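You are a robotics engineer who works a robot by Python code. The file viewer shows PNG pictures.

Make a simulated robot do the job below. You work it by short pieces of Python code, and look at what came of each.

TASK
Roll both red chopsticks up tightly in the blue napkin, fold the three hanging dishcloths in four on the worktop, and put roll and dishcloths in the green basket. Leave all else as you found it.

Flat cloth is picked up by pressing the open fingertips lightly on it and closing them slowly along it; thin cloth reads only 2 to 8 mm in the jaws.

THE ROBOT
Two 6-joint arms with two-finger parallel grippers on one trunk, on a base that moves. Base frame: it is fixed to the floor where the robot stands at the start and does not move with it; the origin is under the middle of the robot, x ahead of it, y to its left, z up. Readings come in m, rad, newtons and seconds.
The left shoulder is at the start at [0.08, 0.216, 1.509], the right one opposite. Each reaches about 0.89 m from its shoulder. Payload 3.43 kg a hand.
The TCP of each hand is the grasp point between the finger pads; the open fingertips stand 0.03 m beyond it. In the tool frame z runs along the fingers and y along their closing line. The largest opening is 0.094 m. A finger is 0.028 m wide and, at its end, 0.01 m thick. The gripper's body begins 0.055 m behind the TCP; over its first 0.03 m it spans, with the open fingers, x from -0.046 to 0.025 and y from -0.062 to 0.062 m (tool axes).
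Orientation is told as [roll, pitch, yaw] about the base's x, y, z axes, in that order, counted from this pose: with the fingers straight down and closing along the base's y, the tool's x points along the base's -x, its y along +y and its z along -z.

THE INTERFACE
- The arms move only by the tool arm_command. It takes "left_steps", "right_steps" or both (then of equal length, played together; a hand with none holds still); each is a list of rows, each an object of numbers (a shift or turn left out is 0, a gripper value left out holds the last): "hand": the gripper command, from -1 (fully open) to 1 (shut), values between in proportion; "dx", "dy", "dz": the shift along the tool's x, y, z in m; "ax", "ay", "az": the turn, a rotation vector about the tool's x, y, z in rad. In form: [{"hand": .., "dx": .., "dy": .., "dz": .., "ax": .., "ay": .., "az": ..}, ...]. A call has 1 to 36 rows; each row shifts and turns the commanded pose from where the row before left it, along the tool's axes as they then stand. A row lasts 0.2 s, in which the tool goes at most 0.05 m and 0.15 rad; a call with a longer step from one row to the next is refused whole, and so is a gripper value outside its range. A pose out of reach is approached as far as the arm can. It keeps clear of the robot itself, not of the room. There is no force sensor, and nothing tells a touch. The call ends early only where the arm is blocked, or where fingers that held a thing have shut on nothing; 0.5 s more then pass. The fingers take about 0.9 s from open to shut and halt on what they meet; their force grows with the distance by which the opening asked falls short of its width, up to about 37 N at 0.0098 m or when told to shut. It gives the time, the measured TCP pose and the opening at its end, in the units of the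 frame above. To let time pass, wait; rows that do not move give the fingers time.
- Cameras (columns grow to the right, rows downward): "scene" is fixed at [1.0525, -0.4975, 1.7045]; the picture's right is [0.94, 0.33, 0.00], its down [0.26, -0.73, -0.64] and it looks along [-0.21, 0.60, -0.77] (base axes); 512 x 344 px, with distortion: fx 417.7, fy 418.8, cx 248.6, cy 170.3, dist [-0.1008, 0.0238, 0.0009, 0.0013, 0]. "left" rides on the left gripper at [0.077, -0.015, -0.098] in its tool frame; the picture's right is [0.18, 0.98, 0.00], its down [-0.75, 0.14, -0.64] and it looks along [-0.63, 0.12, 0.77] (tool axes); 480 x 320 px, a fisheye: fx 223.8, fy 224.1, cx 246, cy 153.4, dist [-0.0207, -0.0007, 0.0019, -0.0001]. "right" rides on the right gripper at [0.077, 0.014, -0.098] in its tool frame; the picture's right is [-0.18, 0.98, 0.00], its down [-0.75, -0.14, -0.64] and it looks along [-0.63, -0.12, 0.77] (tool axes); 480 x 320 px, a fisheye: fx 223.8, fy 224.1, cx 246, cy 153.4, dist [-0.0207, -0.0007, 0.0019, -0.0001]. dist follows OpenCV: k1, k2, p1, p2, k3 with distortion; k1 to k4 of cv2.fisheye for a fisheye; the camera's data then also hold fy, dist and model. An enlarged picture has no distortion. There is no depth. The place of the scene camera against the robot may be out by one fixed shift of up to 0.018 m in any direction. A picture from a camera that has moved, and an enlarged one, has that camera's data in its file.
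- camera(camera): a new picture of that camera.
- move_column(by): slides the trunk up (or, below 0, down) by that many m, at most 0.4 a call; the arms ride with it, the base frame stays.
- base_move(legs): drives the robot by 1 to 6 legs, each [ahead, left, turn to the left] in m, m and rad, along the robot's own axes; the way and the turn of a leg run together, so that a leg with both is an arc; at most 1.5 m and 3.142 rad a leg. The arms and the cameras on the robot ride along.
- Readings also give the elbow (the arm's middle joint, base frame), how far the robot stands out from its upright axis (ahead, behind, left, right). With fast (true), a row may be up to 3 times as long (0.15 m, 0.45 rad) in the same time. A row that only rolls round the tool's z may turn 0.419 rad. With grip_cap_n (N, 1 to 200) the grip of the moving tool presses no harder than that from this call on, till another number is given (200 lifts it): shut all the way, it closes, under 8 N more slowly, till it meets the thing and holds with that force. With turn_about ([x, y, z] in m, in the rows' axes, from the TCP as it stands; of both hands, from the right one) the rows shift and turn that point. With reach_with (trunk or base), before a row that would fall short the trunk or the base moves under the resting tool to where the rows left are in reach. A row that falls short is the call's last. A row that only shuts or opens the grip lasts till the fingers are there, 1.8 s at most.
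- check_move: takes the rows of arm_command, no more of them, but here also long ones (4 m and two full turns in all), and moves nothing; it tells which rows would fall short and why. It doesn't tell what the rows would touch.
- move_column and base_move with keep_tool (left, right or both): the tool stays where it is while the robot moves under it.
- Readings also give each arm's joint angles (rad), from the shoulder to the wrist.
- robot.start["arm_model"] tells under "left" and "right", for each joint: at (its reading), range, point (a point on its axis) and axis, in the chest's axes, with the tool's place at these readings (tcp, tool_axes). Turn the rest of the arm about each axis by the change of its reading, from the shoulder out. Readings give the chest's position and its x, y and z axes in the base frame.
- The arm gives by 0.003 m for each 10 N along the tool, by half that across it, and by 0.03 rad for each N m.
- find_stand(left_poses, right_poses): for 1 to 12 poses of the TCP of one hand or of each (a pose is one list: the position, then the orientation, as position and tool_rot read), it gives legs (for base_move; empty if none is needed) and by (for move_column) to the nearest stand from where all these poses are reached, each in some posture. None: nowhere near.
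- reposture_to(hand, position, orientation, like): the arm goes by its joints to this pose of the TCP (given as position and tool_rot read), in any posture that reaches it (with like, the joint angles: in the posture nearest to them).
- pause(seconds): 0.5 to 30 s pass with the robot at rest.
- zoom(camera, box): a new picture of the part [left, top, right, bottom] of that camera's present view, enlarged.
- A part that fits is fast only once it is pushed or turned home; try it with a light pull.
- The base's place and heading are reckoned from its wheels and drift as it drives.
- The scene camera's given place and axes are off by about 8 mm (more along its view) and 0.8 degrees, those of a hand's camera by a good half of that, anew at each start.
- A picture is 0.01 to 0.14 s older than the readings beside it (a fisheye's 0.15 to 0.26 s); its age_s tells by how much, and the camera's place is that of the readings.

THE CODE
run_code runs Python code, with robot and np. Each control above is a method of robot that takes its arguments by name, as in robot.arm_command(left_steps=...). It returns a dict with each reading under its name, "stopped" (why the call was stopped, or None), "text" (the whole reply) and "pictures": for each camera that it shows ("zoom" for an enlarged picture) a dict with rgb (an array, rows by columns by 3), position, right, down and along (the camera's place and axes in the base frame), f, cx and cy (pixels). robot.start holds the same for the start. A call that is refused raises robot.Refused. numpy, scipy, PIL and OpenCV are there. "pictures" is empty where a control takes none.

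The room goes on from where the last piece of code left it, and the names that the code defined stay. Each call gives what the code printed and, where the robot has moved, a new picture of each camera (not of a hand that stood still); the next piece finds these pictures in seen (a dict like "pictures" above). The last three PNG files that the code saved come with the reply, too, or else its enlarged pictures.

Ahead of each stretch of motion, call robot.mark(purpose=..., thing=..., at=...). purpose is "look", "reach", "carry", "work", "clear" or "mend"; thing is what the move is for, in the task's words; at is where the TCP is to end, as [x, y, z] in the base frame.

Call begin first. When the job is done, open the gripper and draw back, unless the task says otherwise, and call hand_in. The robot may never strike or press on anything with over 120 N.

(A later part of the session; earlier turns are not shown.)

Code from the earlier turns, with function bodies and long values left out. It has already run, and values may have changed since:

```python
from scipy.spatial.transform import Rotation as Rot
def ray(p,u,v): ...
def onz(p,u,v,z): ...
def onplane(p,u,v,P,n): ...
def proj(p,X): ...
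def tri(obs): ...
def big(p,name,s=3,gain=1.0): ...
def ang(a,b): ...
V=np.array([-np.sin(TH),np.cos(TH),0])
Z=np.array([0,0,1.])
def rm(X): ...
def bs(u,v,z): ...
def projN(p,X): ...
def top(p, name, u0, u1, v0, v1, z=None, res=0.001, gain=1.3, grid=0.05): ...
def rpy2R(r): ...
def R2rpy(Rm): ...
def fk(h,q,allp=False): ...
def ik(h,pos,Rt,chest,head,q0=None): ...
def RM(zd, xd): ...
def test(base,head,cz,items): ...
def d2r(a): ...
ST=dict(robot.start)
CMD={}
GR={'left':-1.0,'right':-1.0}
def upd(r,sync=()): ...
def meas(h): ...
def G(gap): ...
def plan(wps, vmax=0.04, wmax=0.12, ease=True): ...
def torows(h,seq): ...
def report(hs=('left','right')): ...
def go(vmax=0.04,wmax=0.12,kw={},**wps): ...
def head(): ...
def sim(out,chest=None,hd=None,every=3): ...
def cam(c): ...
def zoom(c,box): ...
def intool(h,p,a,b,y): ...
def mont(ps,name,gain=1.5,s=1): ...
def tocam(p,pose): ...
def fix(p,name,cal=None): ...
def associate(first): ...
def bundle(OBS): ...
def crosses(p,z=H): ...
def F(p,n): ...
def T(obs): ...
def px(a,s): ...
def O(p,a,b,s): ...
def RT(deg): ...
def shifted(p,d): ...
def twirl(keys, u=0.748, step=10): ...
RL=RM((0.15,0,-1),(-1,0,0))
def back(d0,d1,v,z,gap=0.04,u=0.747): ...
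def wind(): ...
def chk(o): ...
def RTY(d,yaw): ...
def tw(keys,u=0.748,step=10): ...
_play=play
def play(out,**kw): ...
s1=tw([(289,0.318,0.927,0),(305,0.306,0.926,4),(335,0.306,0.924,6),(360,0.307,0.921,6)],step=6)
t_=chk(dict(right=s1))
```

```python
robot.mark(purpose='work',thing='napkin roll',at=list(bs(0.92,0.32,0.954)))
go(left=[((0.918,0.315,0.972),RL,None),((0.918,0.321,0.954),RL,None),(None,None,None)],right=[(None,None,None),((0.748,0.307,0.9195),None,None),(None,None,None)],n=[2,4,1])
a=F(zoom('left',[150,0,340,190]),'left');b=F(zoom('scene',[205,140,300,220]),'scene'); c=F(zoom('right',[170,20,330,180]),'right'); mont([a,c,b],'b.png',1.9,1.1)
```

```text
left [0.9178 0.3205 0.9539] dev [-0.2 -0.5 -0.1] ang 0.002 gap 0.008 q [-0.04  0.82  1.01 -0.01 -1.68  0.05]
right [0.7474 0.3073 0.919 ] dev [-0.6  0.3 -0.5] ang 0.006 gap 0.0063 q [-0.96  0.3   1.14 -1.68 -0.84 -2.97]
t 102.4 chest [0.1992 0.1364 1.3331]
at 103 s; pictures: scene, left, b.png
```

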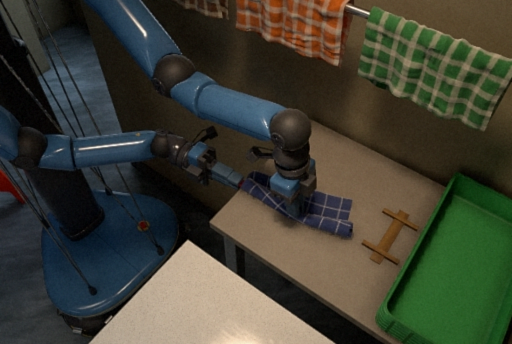

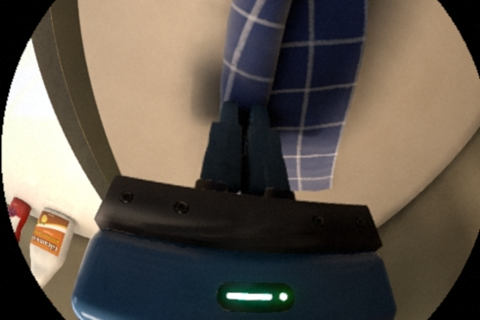

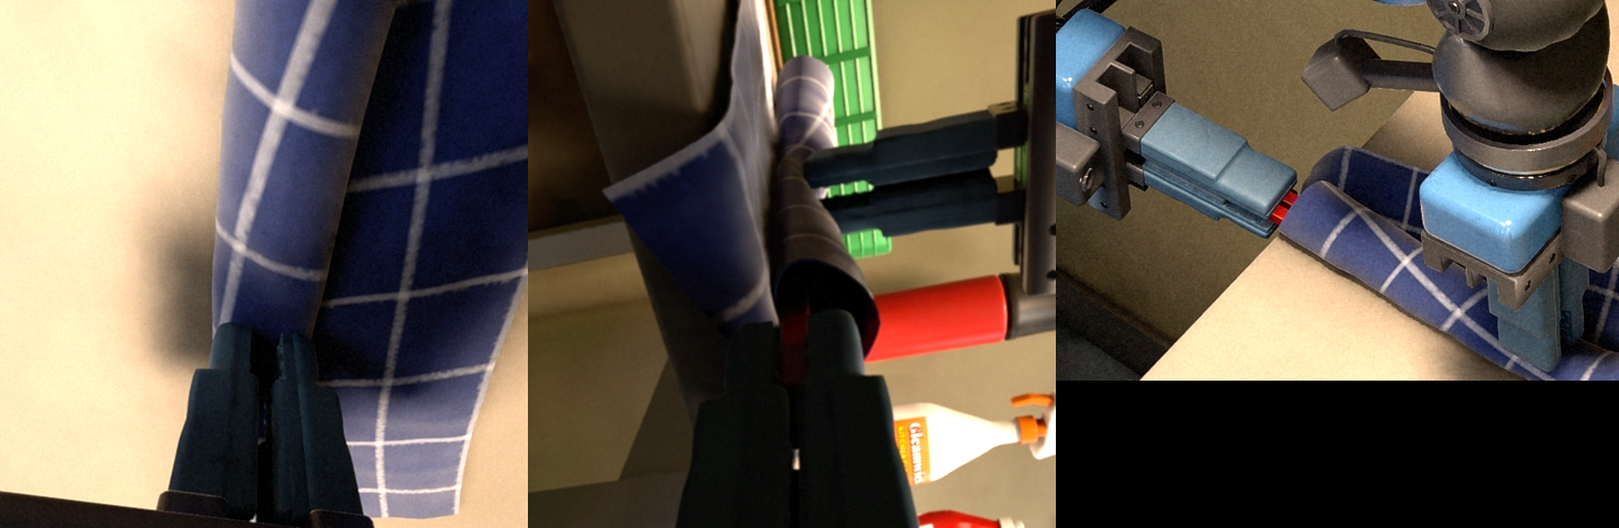

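```python
go(left=[((0.918,0.322,0.9505),RL,None),(None,None,None)],n=[1,1])
go(right=[(None,None,G(0.03))])
def back(d0,d1,v,z,gap=0.04,u=0.747,yaw=6):
    n=int(np.ceil(abs(d1-d0)/22)); p0=CMD['right'][0]; p1=bs(u,v,z)
    return play(dict(right=[(p0+(p1-p0)*min(1,(i+1)/2),RTY(d,yaw),G(gap)) for i,d in enumerate(np.linspace(d0,d1,n+1)[1:])]))
robot.mark(purpose='reach',thing='red chopsticks',at=list(bs(0.748,0.307,0.918)))
back(360,90,0.306,0.918,gap=0.036,u=0.738)
c=F(zoom('right',[205,60,295,150]),'right'); b=shifted(F(zoom('scene',[205,145,291,215]),'scene'),(0.003,0,0)); mont([c,b],'b.png',2.2,1.6)
```

```text
left [0.9175 0.3213 0.9519] dev [-0.5 -0.7  1.4] ang 0.002 gap 0.008 q [-0.04  0.82  1.   -0.01 -1.67  0.05]
t 103.4 chest [0.1989 0.1364 1.3332]
right [0.7471 0.3073 0.9196] dev [-0.9  0.3  0.1] ang 0.002 gap 0.03 q [-0.96  0.3   1.13 -1.69 -0.84 -2.96]
t 104.2 chest [0.1989 0.1362 1.3331]
Traceback (most recent call last):
  File "code49", line 8, in <module>
    back(360,90,0.306,0.918,gap=0.036,u=0.738)
    ~~~~^^^^^^^^^^^^^^^^^^^^^^^^^^^^^^^^^^^^^^
  File "code49", line 6, in back
    return play(dict(right=[(p0+(p1-p0)*min(1,(i+1)/2),RTY(d,yaw),G(gap)) for i,d in enumerate(np.linspace(d0,d1,n+1)[1:])]))
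  File "code47", line 8, in play
    r=_play(out,**kw)
  File "code10", line 46, in play
    r=upd(robot.arm_command(**args,**kw))
          ~~~~~~~~~~~~~~~~~^^^^^^^^^^^^^
Refused: row 1 steps farther than a row can; nothing moved
at 104 s; pictures: scene, right
```

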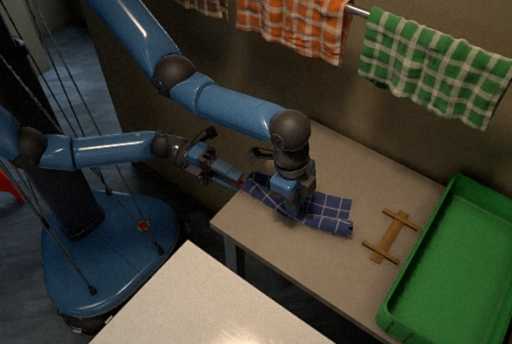

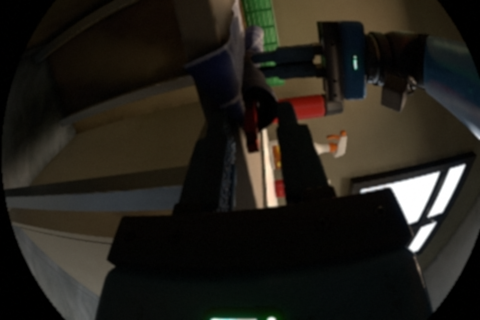

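```python
def back(d0,d1,v,z,gap=0.04,u=0.747,yaw=6):
    p0=CMD['right'][0]; p1=bs(u,v,z); sg=np.sign(d1-d0)
    seq=[((p0+p1)/2,RTY(d0+sg*2,yaw),G(gap)),(p1,RTY(d0+sg*8,yaw),G(gap))]; d0=d0+sg*8
    n=int(np.ceil(abs(d1-d0)/22))
    return play(dict(right=seq+[(p1,RTY(d,yaw),G(gap)) for d in np.linspace(d0,d1,n+1)[1:]]))
back(360,90,0.306,0.918,gap=0.036,u=0.738)
c=F(zoom('right',[205,60,295,150]),'right'); b=shifted(F(zoom('scene',[205,145,291,215]),'scene'),(0.003,0,0)); mont([c,b],'b.png',2.2,1.6)
```

```text
right [0.7376 0.3057 0.9174] dev [-0.4 -0.3 -0.6] ang 0.005 gap 0.0361 q [-0.97  0.28  1.16 -1.68 -0.86  1.74]
t 107.6 chest [0.1991 0.1363 1.3331]
at 108 s; pictures: scene, right, b.png
```

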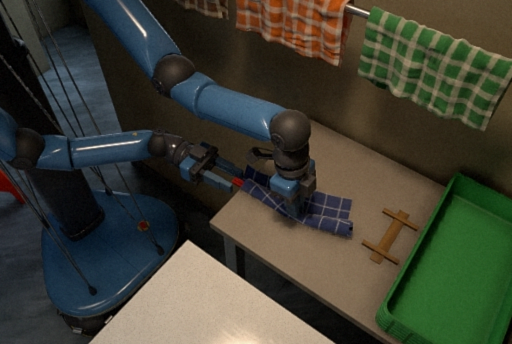

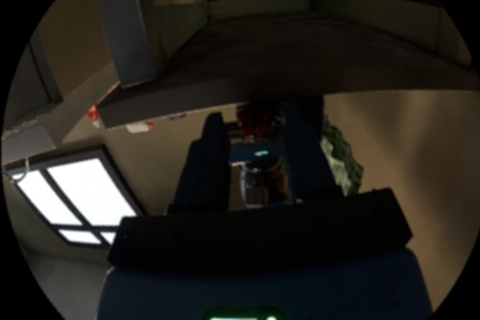

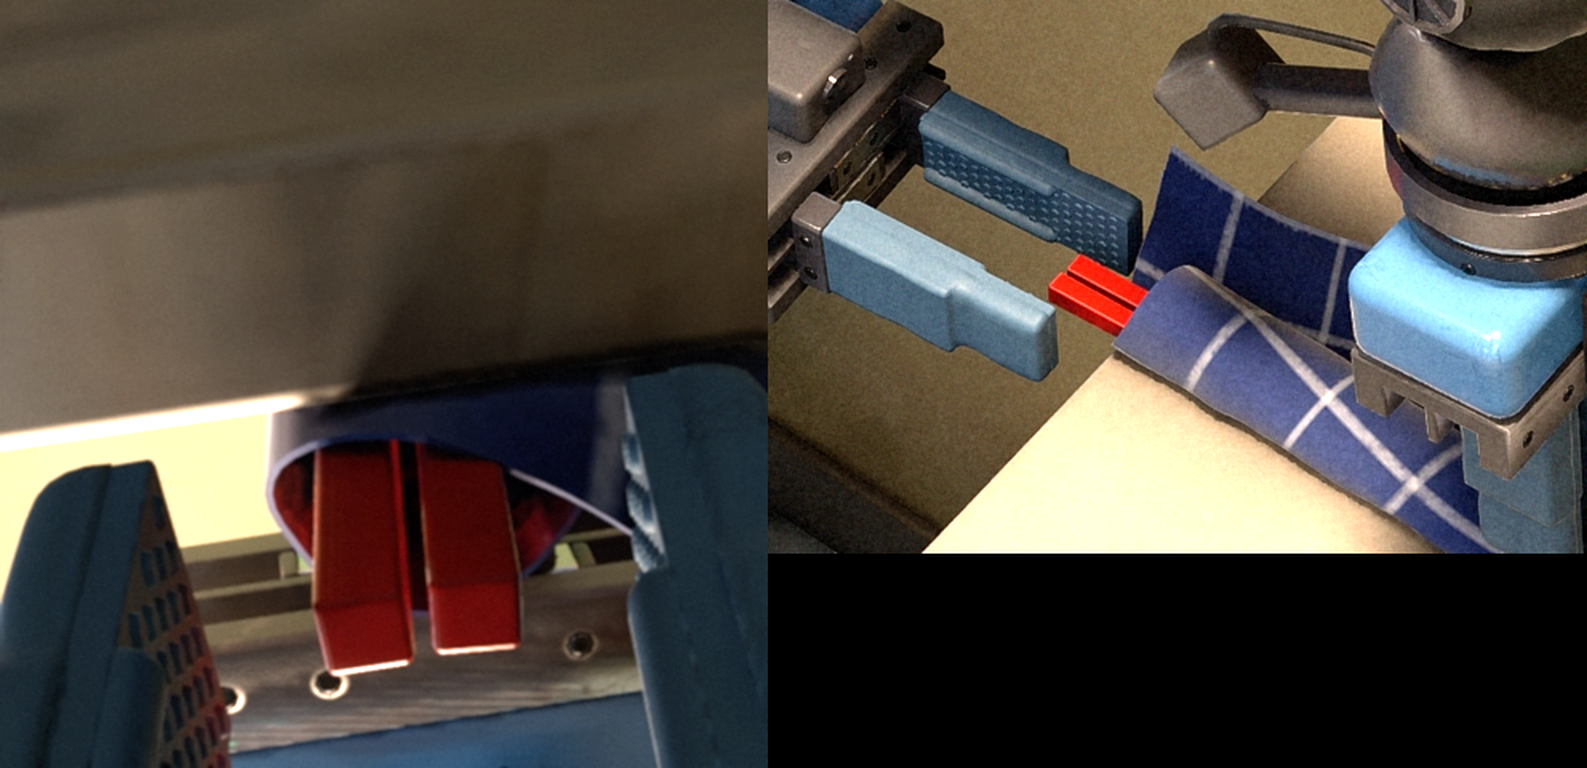

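```python
XA,e1=T([O(c,365,635,1.6),O(b,1055-768,292,1.6)]); XB,e2=T([O(c,476,620,1.6),O(b,1074-768,270,1.6)]); print(XA,XB,e1,e2)
m=(XA+XB)/2; vv=m[1]-0.0015; zz=m[2]+0.001
back(90,19,vv,zz,gap=0.02,u=0.7425)
go(right=[(None,None,G(0.012)),(None,None,1.0)],n=[1,1])
c=F(zoom('right',[205,65,305,165]),'right'); b=shifted(F(zoom('scene',[205,145,291,215]),'scene'),(0.003,0,0)); mont([c,b],'b.png',2.2,1.3)
print(chk(dict(right=tw([(19,vv,zz,6),(60,vv,0.923,6),(100,vv,0.925,7),(320,vv+0.005,0.925,8)],u=0.7425))))
```

```text
[0.7584 0.3033 0.9156] [0.7584 0.3123 0.9165] [0.0005, 0.0005] [0.0002, 0.0002]
right [0.7419 0.3061 0.9173] dev [-0.6 -0.1  0.2] ang 0.007 gap 0.0202 q [-0.96  0.29  1.14 -1.69 -0.86  3.  ]
t 109.0 chest [0.1992 0.1362 1.3331]
right [0.7415 0.306  0.9174] dev [-1.  -0.3  0.3] ang 0.009 gap 0.0063 q [-0.96  0.29  1.14 -1.68 -0.86  2.99]
t 109.9 chest [0.1987 0.1362 1.3332]
every row is in reach
at 111 s; pictures: scene, right, b.png
```

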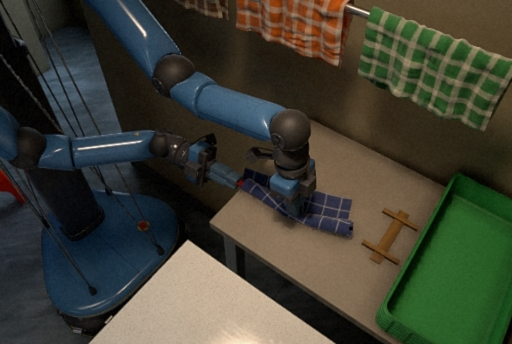

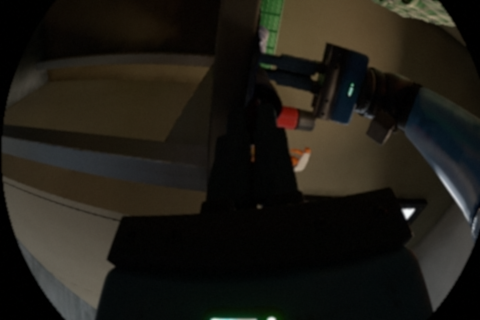

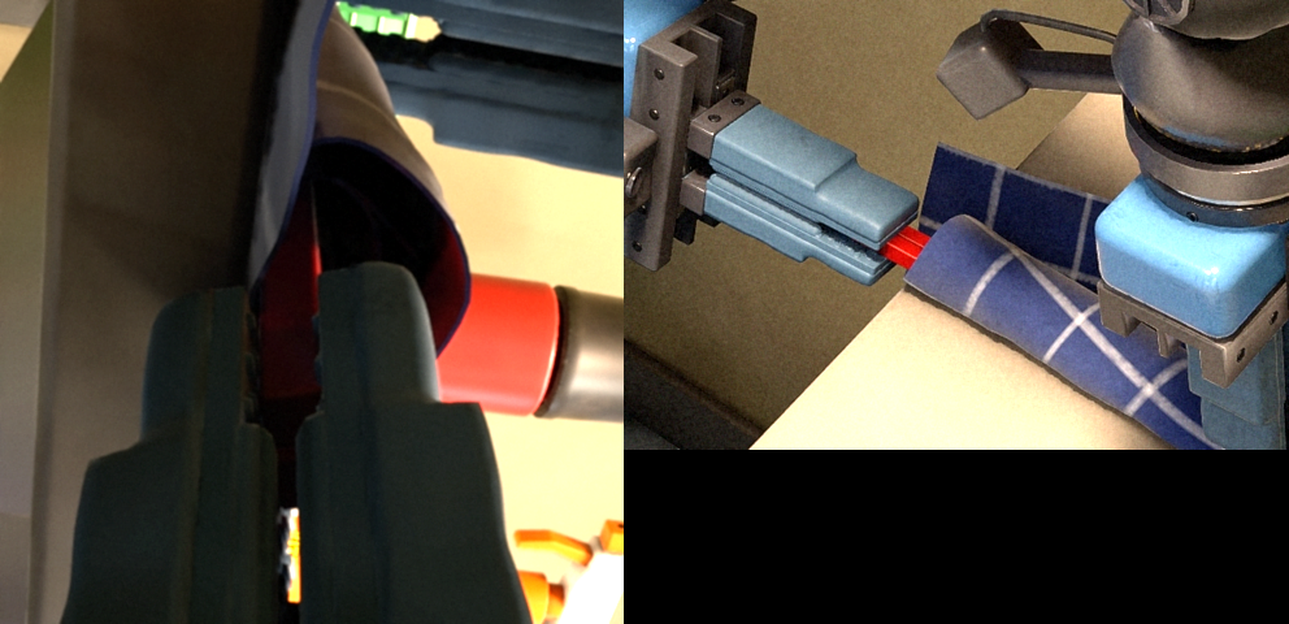

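```python
robot.mark(purpose='work',thing='chopsticks and blue napkin',at=list(bs(0.7425,0.312,0.922)))
go(left=[((0.918,0.322,1.0),RL,None)],n=[3])
play(dict(right=tw([(19,vv,zz,6),(60,vv,0.921,6),(100,vv+0.001,0.9228,7),(230,vv+0.004,0.9225,8)],u=0.7425)))
b=shifted(F(zoom('scene',[220,140,370,270]),'scene'),(0.003,0,0))
a=F(zoom('left',[150,0,340,190]),'left');c=F(zoom('right',[170,20,330,180]),'right'); mont([a,c,b],'b.png',1.5,1.1)
mont([top(F(cam('left'),'left'),None,0.74,1.08,0.2,0.46,z=0.925,res=0.0005,grid=0.02),top(b,None,0.74,1.08,0.2,0.46,z=0.925,res=0.0005,grid=0.02)],'a.png',1.1,1.3)
```

```text
left [0.9172 0.3216 0.999 ] dev [-0.8 -0.4 -1. ] ang 0.002 gap 0.008 q [-0.04  0.85  1.09 -0.01 -1.8   0.04]
t 111.9 chest [0.1994 0.1364 1.3331]
right [0.7419 0.3097 0.922 ] dev [-0.6 -0.6 -0.5] ang 0.000 gap 0.0063 q [-0.96  0.28  1.18 -1.68 -0.81 -0.71]
t 116.7 chest [0.1997 0.1366 1.3331]
at 117 s; pictures: scene, right, left, b.png, a.png
```

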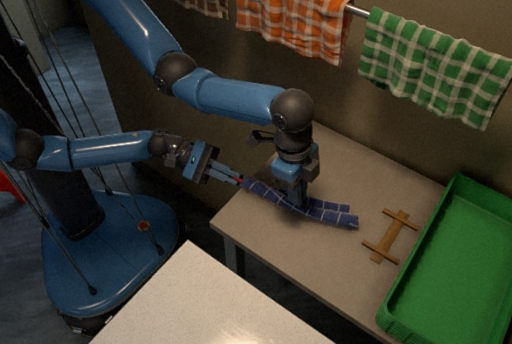

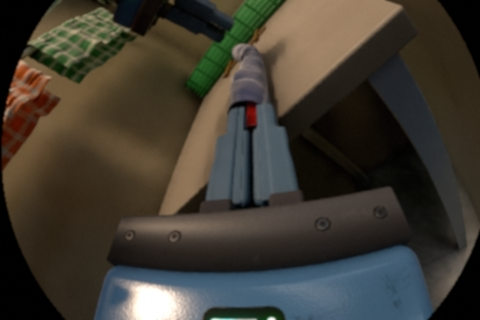

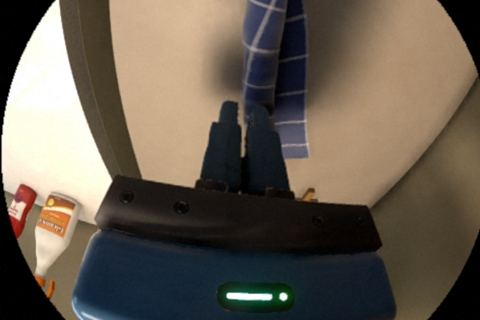

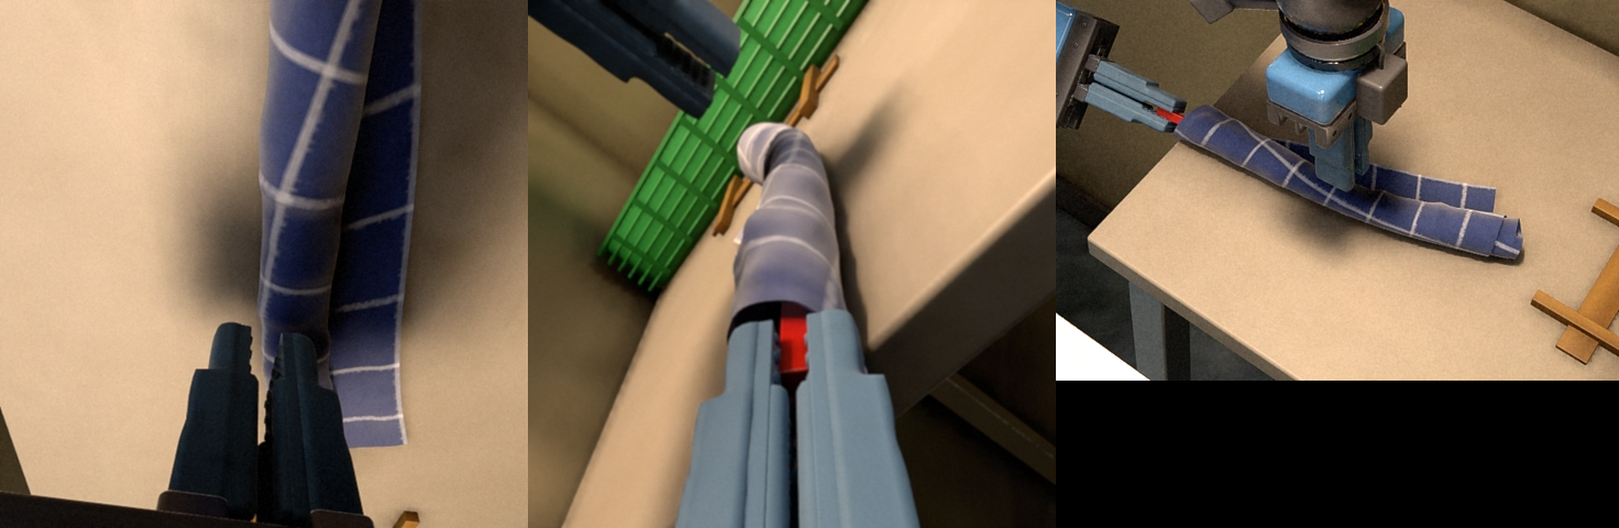

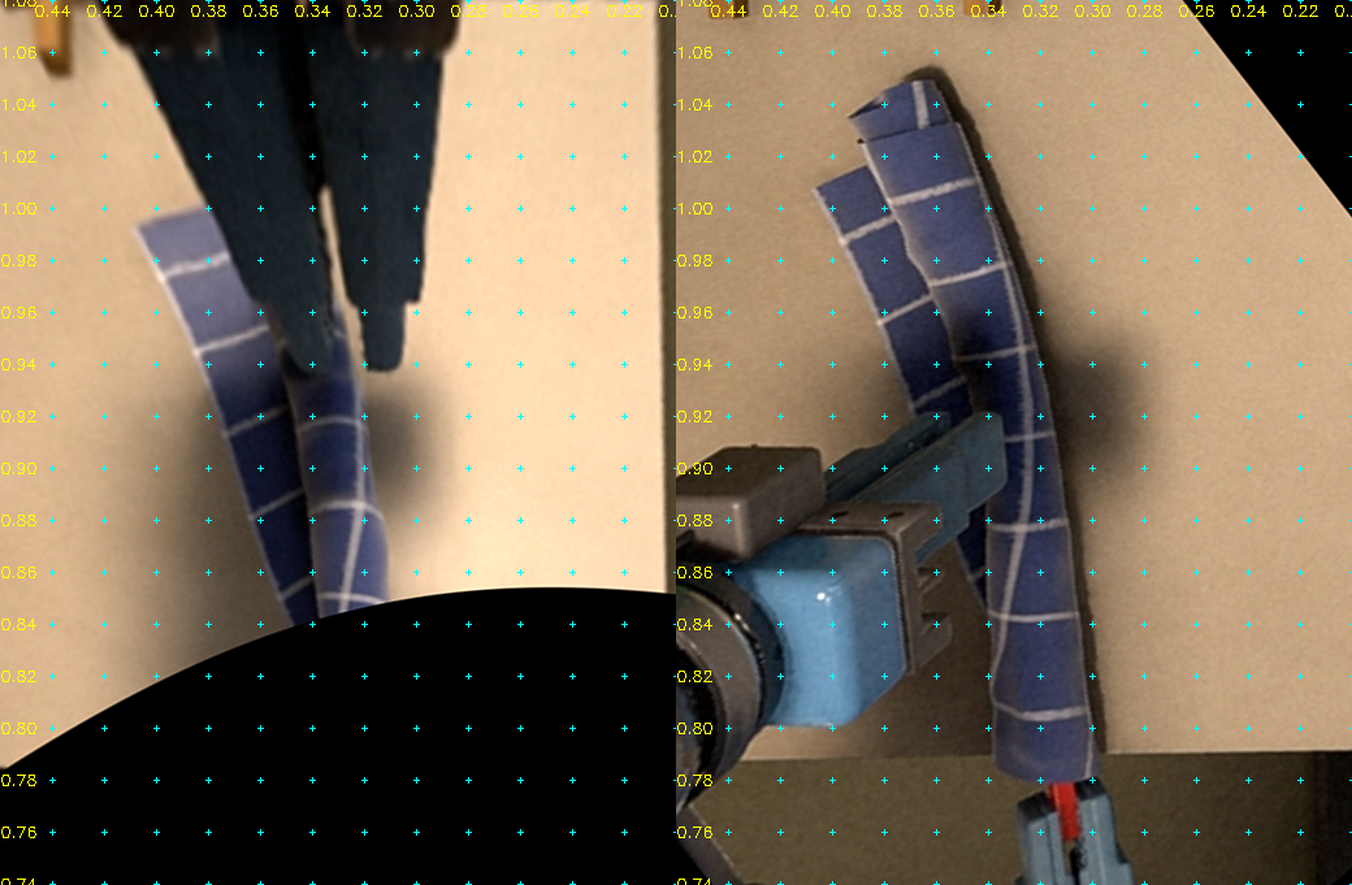

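```python
s1=tw([(230,vv+0.004,0.9225,8),(280,vv+0.008,0.9228,9),(330,vv+0.012,0.9215,10),(360,vv+0.014,0.920,10)],u=0.7425,step=8)
t_=chk(dict(right=s1)); print(t_); assert 'every row' in t_
play(dict(right=s1))
b=shifted(F(zoom('scene',[220,140,370,270]),'scene'),(0.003,0,0))
a=F(zoom('left',[150,0,340,190]),'left');c=F(zoom('right',[170,20,330,180]),'right'); mont([a,c,b],'b.png',1.5,1.1)
mont([top(F(cam('left'),'left'),None,0.74,1.08,0.2,0.46,z=0.925,res=0.0005,grid=0.02),top(b,None,0.74,1.08,0.2,0.46,z=0.925,res=0.0005,grid=0.02)],'a.png',1.1,1.3)
```

```text
every row is in reach
right [0.7419 0.32   0.9193] dev [-0.6 -0.3 -0.7] ang 0.000 gap 0.0063 q [-0.96  0.29  1.15 -1.7  -0.78 -2.96]
t 120.5 chest [0.1996 0.1365 1.3331]
at 121 s; pictures: scene, right, b.png, a.png
```

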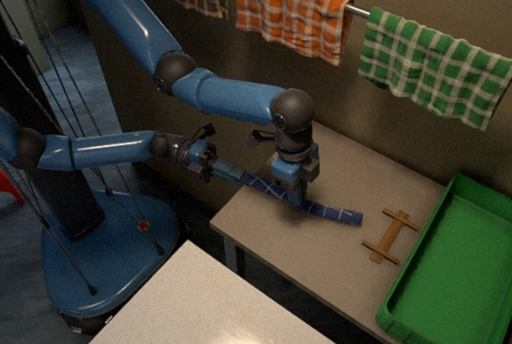

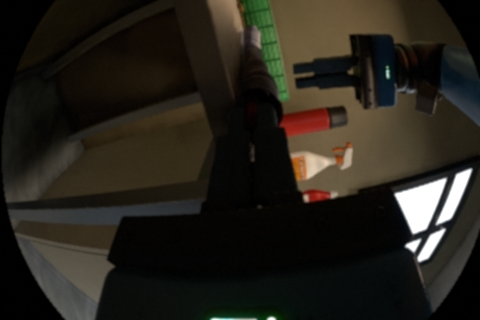

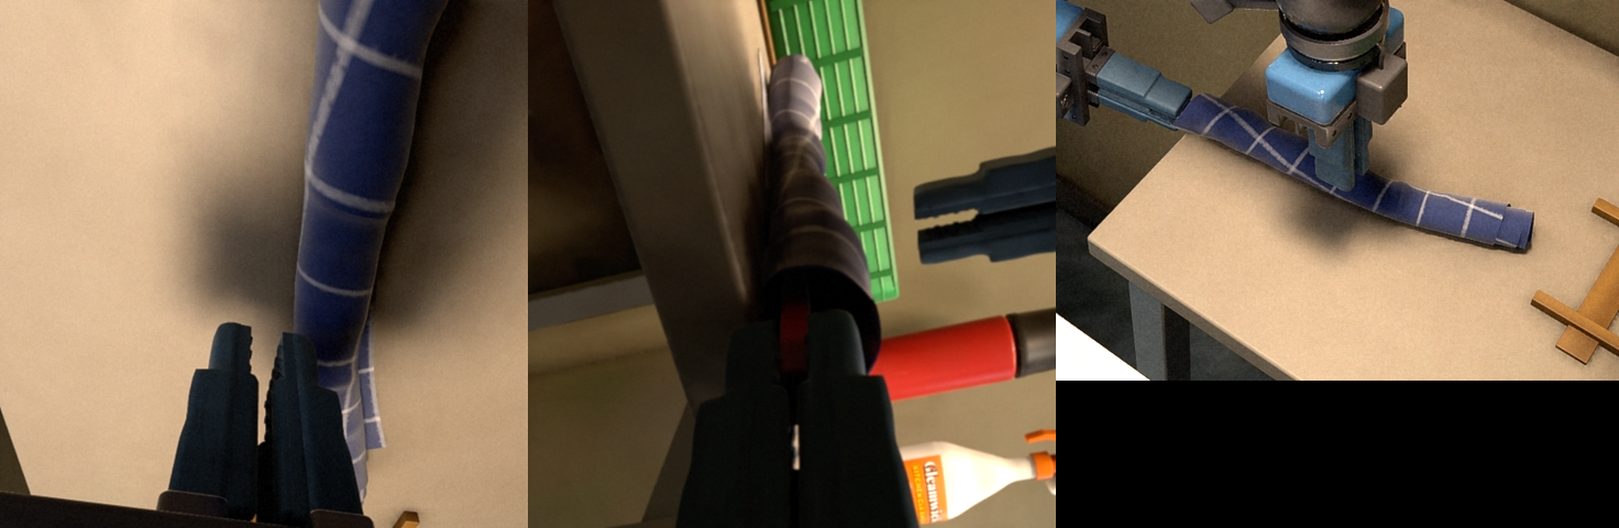

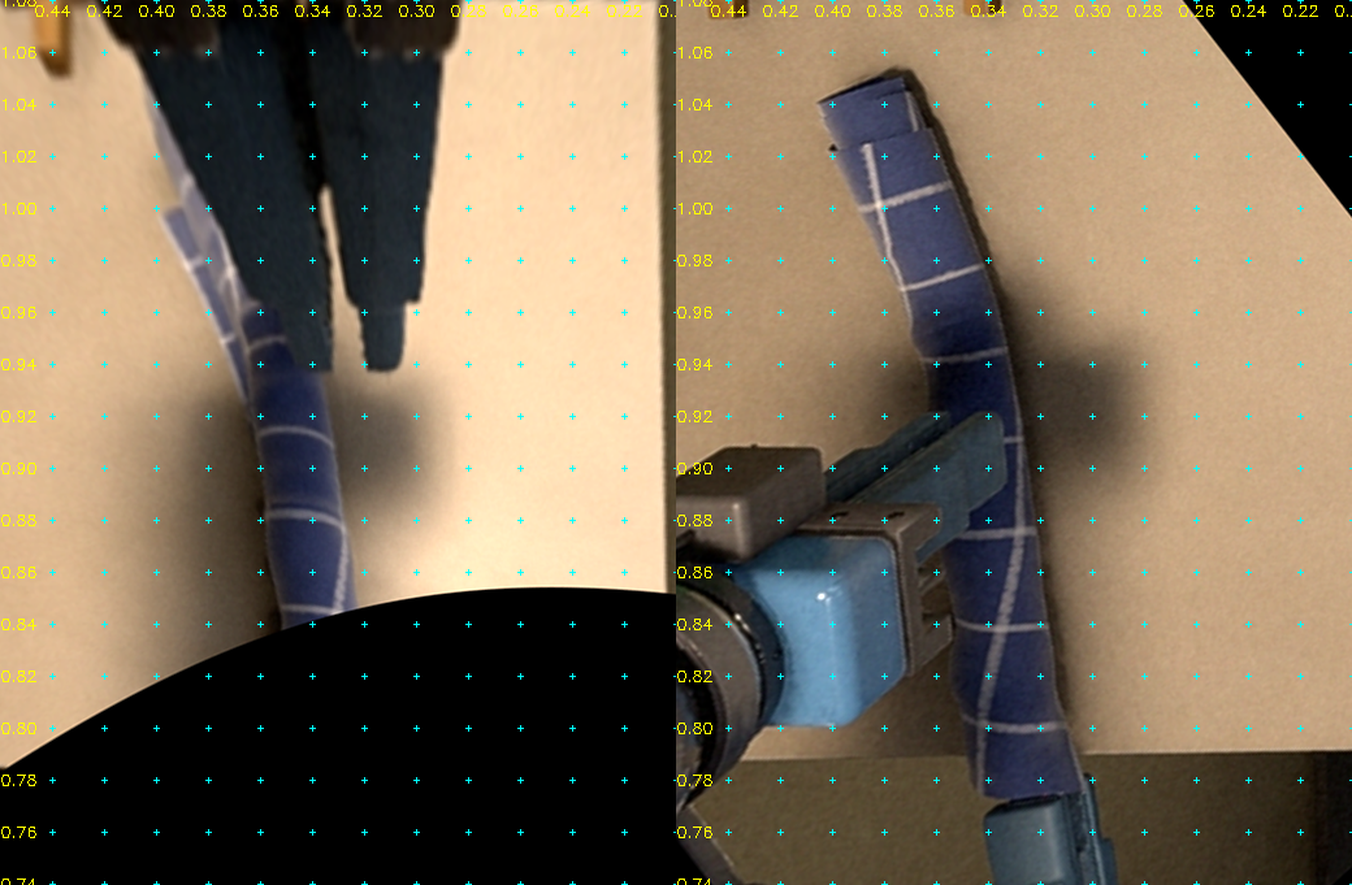

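```python
RL3=RM((0.55,0.05,-1),(-1,-0.15,0))
o=plan(dict(left=[((0.995,0.368,0.985),RL3,None),((1.002,0.371,0.968),RL3,None),((1.002,0.377,0.955),RL3,None),(None,None,None)],n=[0,2,3,1])); sim(o,every=4)
robot.mark(purpose='work',thing='napkin roll',at=list(bs(1.002,0.377,0.955)))
play(o)
go(right=[(None,None,G(0.026))])
go(right=[((0.715,0.3155,0.922),RTY(352,10),None)],n=[3])
b=shifted(F(zoom('scene',[220,140,370,270]),'scene'),(0.003,0,0))
a=F(zoom('left',[150,0,340,190]),'left');c=F(zoom('right',[170,20,330,180]),'right'); mont([a,c,b],'b.png',1.5,1.1)
```

```text
left 3 [0.995 0.368 0.985] err 0.000 [ 0.03  0.85  0.97 -0.04 -1.32  0.14] el [0.58 0.35 1.12] wr [0.9  0.36 1.16]
left 7 [1.002 0.375 0.959] err 0.000 [ 0.04  0.87  0.85 -0.03 -1.22  0.14] el [0.58 0.36 1.13] wr [0.9  0.37 1.14]
left 9 [1.002 0.377 0.955] err 0.000 [ 0.04  0.87  0.84 -0.03 -1.2   0.13] el [0.58 0.36 1.13] wr [0.9  0.37 1.13]
left [1.0013 0.3772 0.9538] dev [-0.7  0.2 -1.2] ang 0.002 gap 0.008 q [ 0.04  0.87  0.84 -0.03 -1.2   0.13]
t 122.6 chest [0.1996 0.1365 1.3331]
right [0.7422 0.3204 0.9194] dev [-0.3  0.1 -0.6] ang 0.004 gap 0.0262 q [-0.96  0.29  1.15 -1.71 -0.78 -2.96]
t 123.5 chest [0.1996 0.1365 1.3331]
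right [0.7212 0.3165 0.9205] dev [ 6.2  1.  -1.5] ang 0.035 gap 0.0262 q [-0.99  0.24  1.22 -1.68 -0.81 -2.89]
t 124.7 chest [0.1998 0.1366 1.3331]
SHORT ["right hand out of reach, approached as far as the arm can: row 3 (row 3: the arm would meet the robot's body; short by 0.007 m and 0.035 rad)"]
Traceback (most recent call last):
  File "code54", line 7, in <module>
    go(right=[((0.715,0.3155,0.922),RTY(352,10),None)],n=[3])
    ~~^^^^^^^^^^^^^^^^^^^^^^^^^^^^^^^^^^^^^^^^^^^^^^^^^^^^^^^
  File "code10", line 55, in go
    def go(vmax=0.04,wmax=0.12,kw={},**wps): return play(plan(wps,vmax,wmax),**kw)
                                                    ~~~~^^^^^^^^^^^^^^^^^^^^^^^^^^
  File "code47", line 12, in play
    raise RuntimeError('short')
RuntimeError: short
at 125 s; pictures: scene, right, left
```

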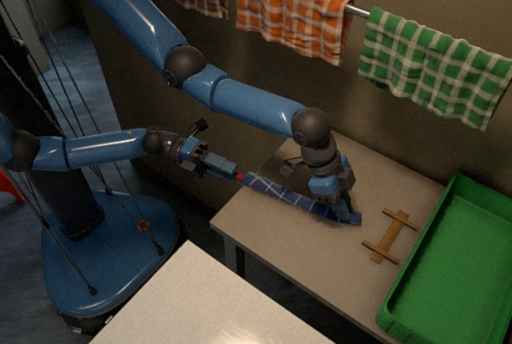

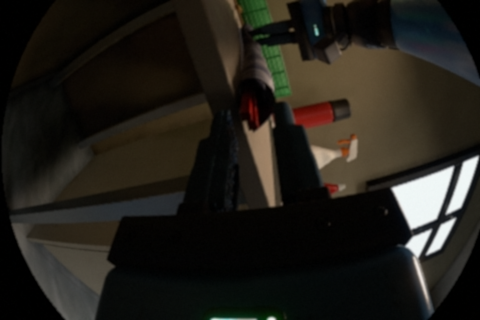

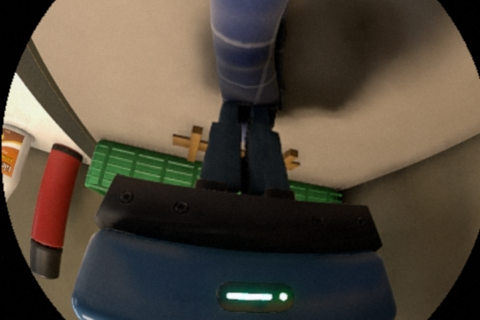

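```python
b=shifted(F(zoom('scene',[220,140,370,270]),'scene'),(0.003,0,0)); b1=shifted(F(zoom('scene',[205,145,291,215]),'scene'),(0.003,0,0))
c=F(zoom('right',[205,55,305,155]),'right'); mont([c,b1],'b.png',2.0,1.6); big(b,'a.png',2,1.5)
```

```text
at 125 s; pictures: b.png, a.png
```

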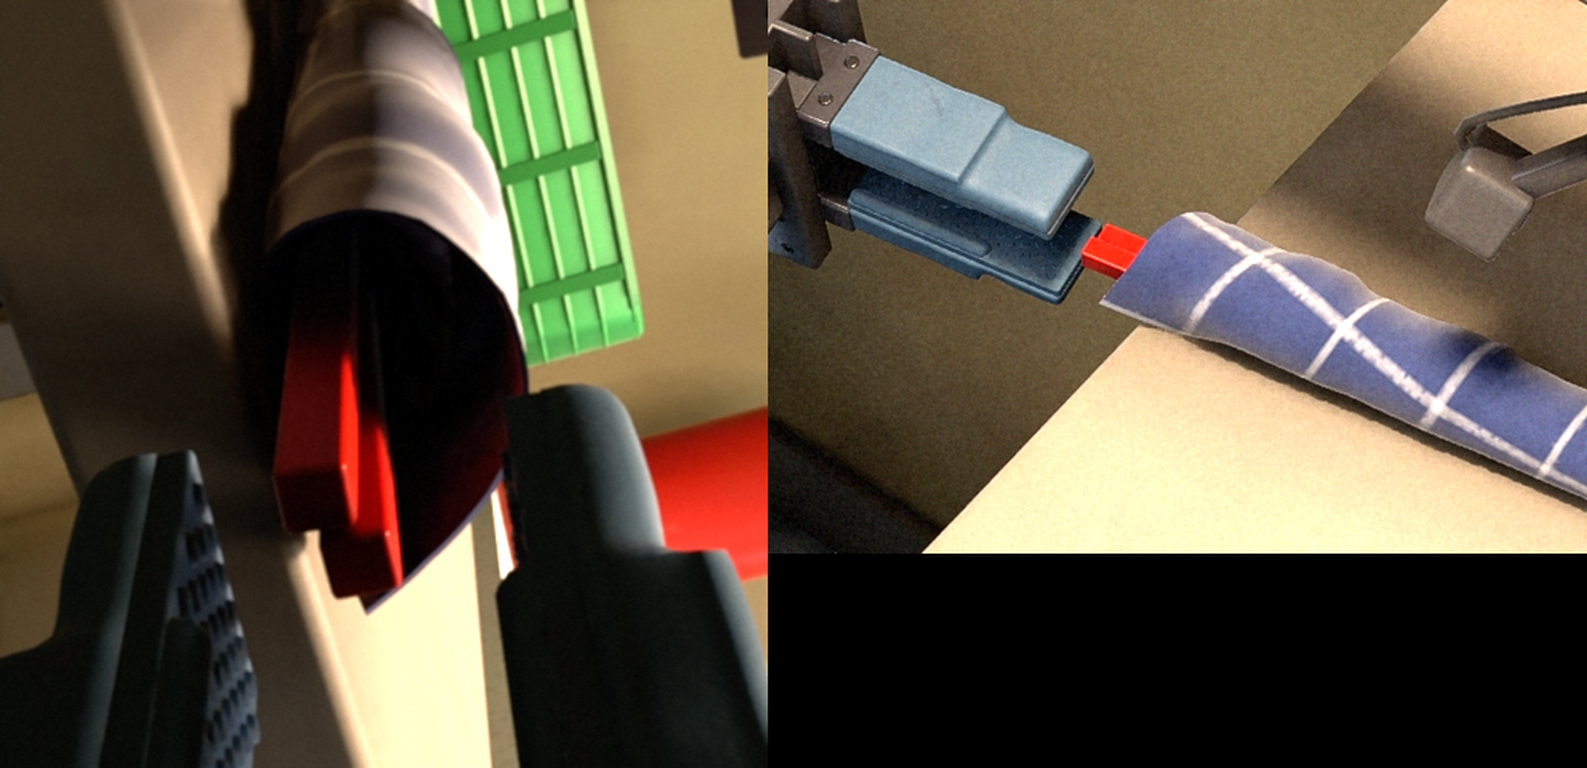

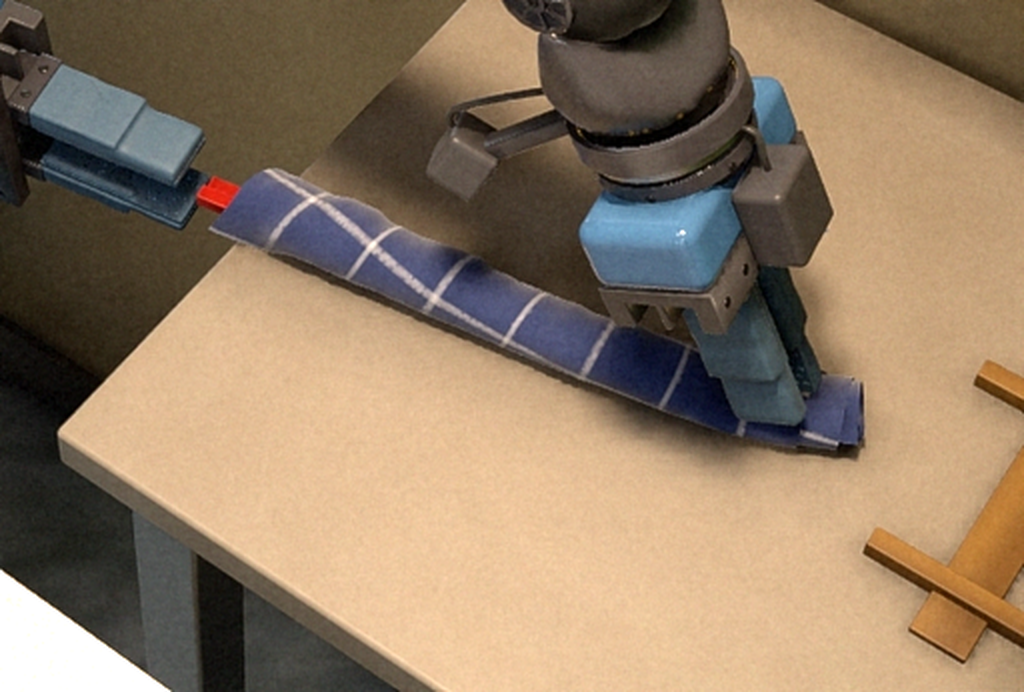

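```python
XA,e1=T([O(c,363,565,1.6),O(b1,1086-768,254,1.6)]); XB,e2=T([O(c,314,500,1.6),O(b1,1103-768,235,1.6)]); print(XA,XB,e1,e2)
m=(XA+XB)/2
Rq=RTY(357,11); d=np.array([np.cos(np.radians(12)),np.sin(np.radians(12)),0])
p0=np.array([m[0],m[1],0.9215])-d*0.036; p1=np.array([m[0],m[1],0.9228])+d*(0.031-0.030)
print(p0,p1)
o=plan(dict(right=[((0.7235,p0[1],0.9215),Rq,G(0.012)),(None,None,1.0),(tuple(p1),Rq,None)],n=[2,1,8])); t_=chk(o); print(t_)
```

```text
[0.7584 0.3183 0.9182] [0.7566 0.3274 0.916 ] [0.0004, 0.0004] [0.0004, 0.0004]
[0.7223 0.3154 0.9215] [0.7585 0.3231 0.9228]
every row is in reach
at 125 s; pictures: scene
```

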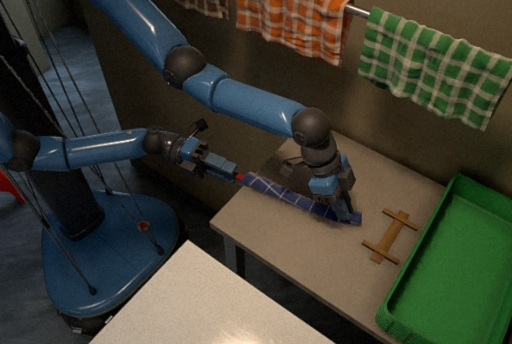

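```python
robot.mark(purpose='work',thing='red chopsticks',at=list(bs(*p1)))
go(right=[((0.7225,p0[1],0.9195),Rq,G(0.012)),(None,None,1.0),((0.748,0.3208,0.921),Rq,None),(tuple(p1),Rq,None)],n=[2,1,5,3])
b=shifted(F(zoom('scene',[220,140,370,270]),'scene'),(0.003,0,0))
robot.mark(purpose='clear',thing='napkin roll',at=list(bs(0.726,0.30,0.922)))
go(right=[((0.730,0.3165,0.923),Rq,None)],n=[3])
b2=shifted(F(zoom('scene',[220,140,370,270]),'scene'),(0.003,0,0)); c=F(zoom('right',[205,40,305,140]),'right'); mont([c,b,b2],'b.png',1.6,1.1)
```

```text
right [0.759  0.3232 0.9239] dev [0.5 0.1 1.1] ang 0.004 gap 0.0 q [-0.93  0.32  1.12 -1.71 -0.73 -2.9 ]
t 127.9 chest [0.1997 0.1366 1.3331]
right [0.7302 0.3165 0.9236] dev [0.2 0.  0.6] ang 0.005 gap 0.0 q [-0.97  0.25  1.23 -1.66 -0.77 -2.95]
t 129.2 chest [0.1995 0.1364 1.3331]
at 129 s; pictures: scene, right, b.png
```

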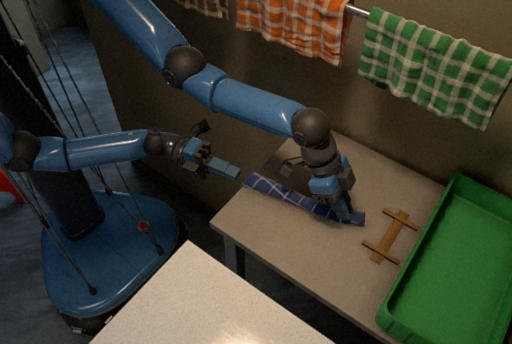

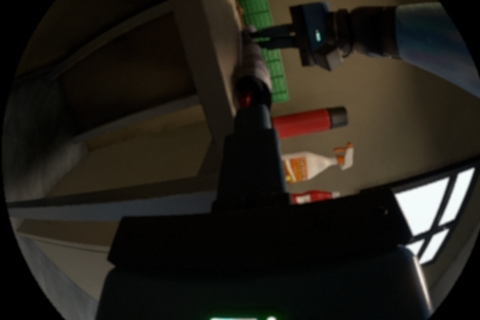

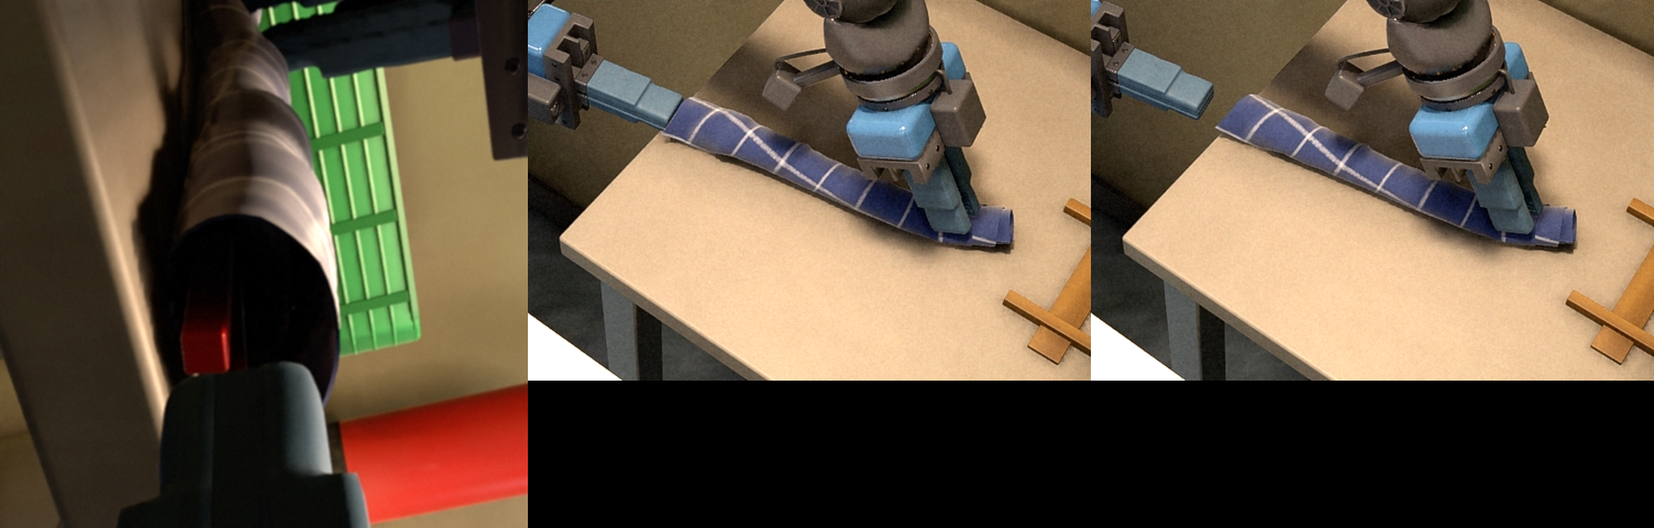

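```python
print([rm(onplane(c,px(207,1.1),px(360,1.1),bs(0,v,0),V)) for v in (0.330,0.334,0.338)])
robot.mark(purpose='clear',thing='napkin roll',at=list(bs(0.96,0.36,1.05)))
go(left=[((0.995,0.376,0.985),RL3,None),((0.96,0.35,1.06),RL3,G(0.04))],n=[3,3])
b=shifted(F(zoom('scene',[220,140,380,270]),'scene'),(0.003,0,0)); c=F(zoom('right',[205,20,305,120]),'right'); a=F(zoom('left',[150,0,340,190]),'left'); mont([a,c,b],'b.png',1.6,1.1)
top(b,'a.png',0.74,1.08,0.26,0.46,z=0.922,res=0.0004,grid=0.02);
```

```text
[array([0.7891, 0.33  , 0.9164]), array([0.7742, 0.334 , 0.9183]), array([0.7592, 0.338 , 0.9202])]
left [0.9584 0.3492 1.0589] dev [-1.6 -0.8 -1.1] ang 0.006 gap 0.0397 q [-0.    0.8   1.31 -0.05 -1.6   0.16]
t 130.7 chest [0.1993 0.1363 1.3331]
at 131 s; pictures: scene, left, b.png, a.png
```

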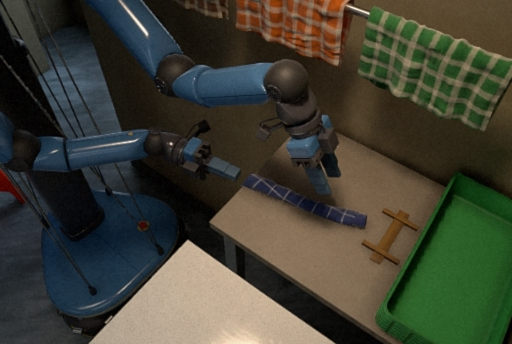

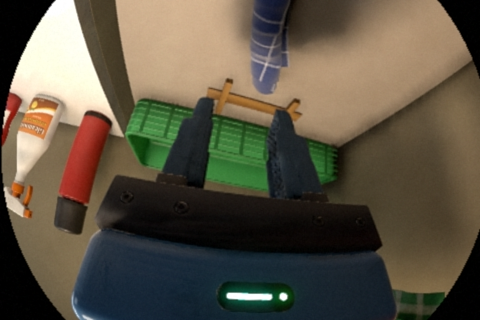

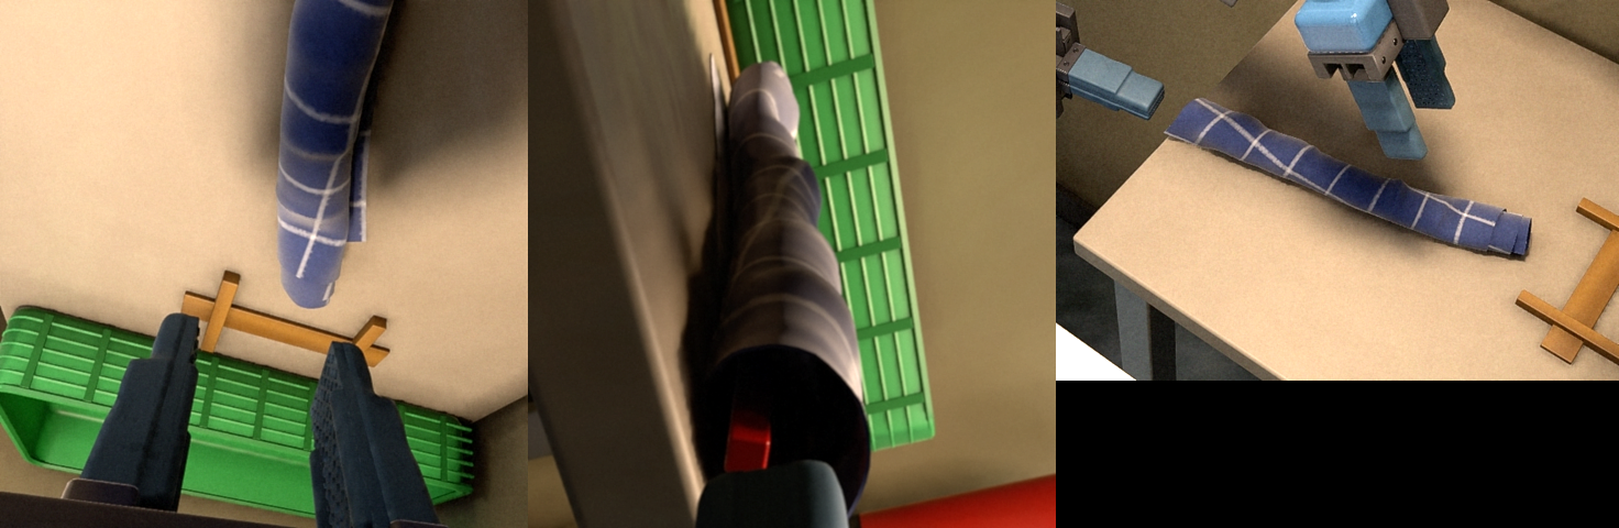

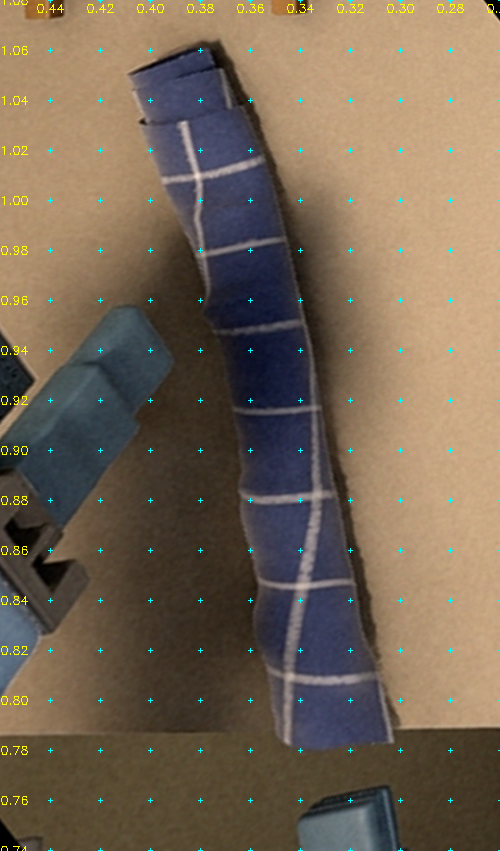

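```python
# fast closed-form check for the wrist point + wrist bend
def RTILT(tu,tv=0,cam=-1):
    z=np.array([np.tan(np.radians(tu)),np.tan(np.radians(tv)),-1.]); return RM(z,(cam,0,0))
def quick(h,p,Rr,base,hd,cz):
    a=np.radians(hd); sg=1 if h=='left' else -1
    sh=np.array([base[0]+0.08*np.cos(a)-sg*0.216*np.sin(a),base[1]+0.08*np.sin(a)+sg*0.216*np.cos(a),cz])
    z=rm(Rr[:,2]); w=np.array(p)-0.205*z; d=w-sh; D=np.linalg.norm(d); l1,l2=0.3642,0.3197
    if D>0.682: return dict(ok=False,D=round(D,3))
    be=np.pi-np.arccos((l1*l1+l2*l2-D*D)/(2*l1*l2)); hz=np.hypot(d[0],d[1]); el=np.arctan2(d[2],hz); g=np.arctan2(l2*np.sin(be),l1+l2*np.cos(be))
    hv=np.array([d[0],d[1],0])/hz; E=sh+l1*(np.cos(el-g)*hv+np.sin(el-g)*Z); f=(w-E)/l2
    q6=np.arccos(np.clip(f@z,-1,1)); q1=np.arctan2(d[1],d[0])-a
    return dict(ok=q6<1.97 and be<2.5,D=round(D,3),q6=round(q6,2),q1=round(q1,2),E=E.round(2),w=w.round(2))
for name,(ua,ub) in dict(green=(0.945,1.135),orange=(0.64,0.84),brown=(0.35,0.55)).items():
    best=[]
    for hd in (20,30,40,50,60,75,90):
      for bu in np.arange(-0.1,0.42,0.03):
        for bv in np.arange(-0.2,0.2,0.03):
          for tl in (10,20,30):
            rs=[quick(h,(u+du,0.515+dv,z),RTILT(tl),(bu,bv),hd,1.508) for h,u in (('left',ua),('right',ub)) for du,dv,z in ((0,0,1.34),(0,-0.02,1.39))]
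            if all(r['ok'] for r in rs): best.append((round(max(max(r['q6']/1.97 for r in rs),max(r['D']/0.682 for r in rs)),3),hd,round(bu,2),round(bv,2),tl))
    best.sort(); print(name,len(best)); 
    for tl in (10,20,30):
        for hd in (20,30,40,50,60,75,90):
            l=[b_ for b_ in best if b_[4]==tl and b_[1]==hd]
            if l: print('  ',len(l),[float(x) for x in l[0]])
```

```text
green 67
   3 [0.974, 50.0, 0.38, 0.16, 10.0]
   3 [0.985, 40.0, 0.38, 0.19, 20.0]
   11 [0.939, 50.0, 0.38, 0.16, 20.0]
   5 [0.975, 60.0, 0.41, 0.1, 20.0]
   1 [0.995, 30.0, 0.38, 0.19, 30.0]
   10 [0.939, 40.0, 0.38, 0.19, 30.0]
   18 [0.908, 50.0, 0.35, 0.19, 30.0]
   15 [0.935, 60.0, 0.41, 0.07, 30.0]
   1 [1.0, 75.0, 0.41, 0.1, 30.0]
orange 144
   5 [0.979, 50.0, 0.08, 0.16, 10.0]
   5 [0.99, 60.0, 0.14, 0.07, 10.0]
   3 [0.995, 40.0, 0.08, 0.19, 20.0]
   11 [0.94, 50.0, 0.08, 0.16, 20.0]
   15 [0.957, 60.0, 0.14, 0.04, 20.0]
   6 [0.972, 75.0, 0.35, -0.14, 20.0]
   1 [1.0, 30.0, 0.08, 0.19, 30.0]
   10 [0.944, 40.0, 0.08, 0.19, 30.0]
   30 [0.906, 50.0, 0.08, 0.16, 30.0]
   38 [0.928, 60.0, 0.14, 0.04, 30.0]
   20 [0.957, 75.0, 0.35, -0.14, 30.0]
brown 50
   2 [0.979, 60.0, -0.1, 0.01, 10.0]
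   2 [0.995, 75.0, 0.08, -0.14, 10.0]
   6 [0.954, 60.0, -0.1, 0.01, 20.0]
   5 [0.981, 75.0, 0.05, -0.14, 20.0]
   3 [0.982, 50.0, -0.1, 0.01, 30.0]
   14 [0.929, 60.0, -0.1, 0.01, 30.0]
   18 [0.962, 75.0, 0.05, -0.14, 30.0]
at 131 s; pictures: none, as the robot has not moved
```

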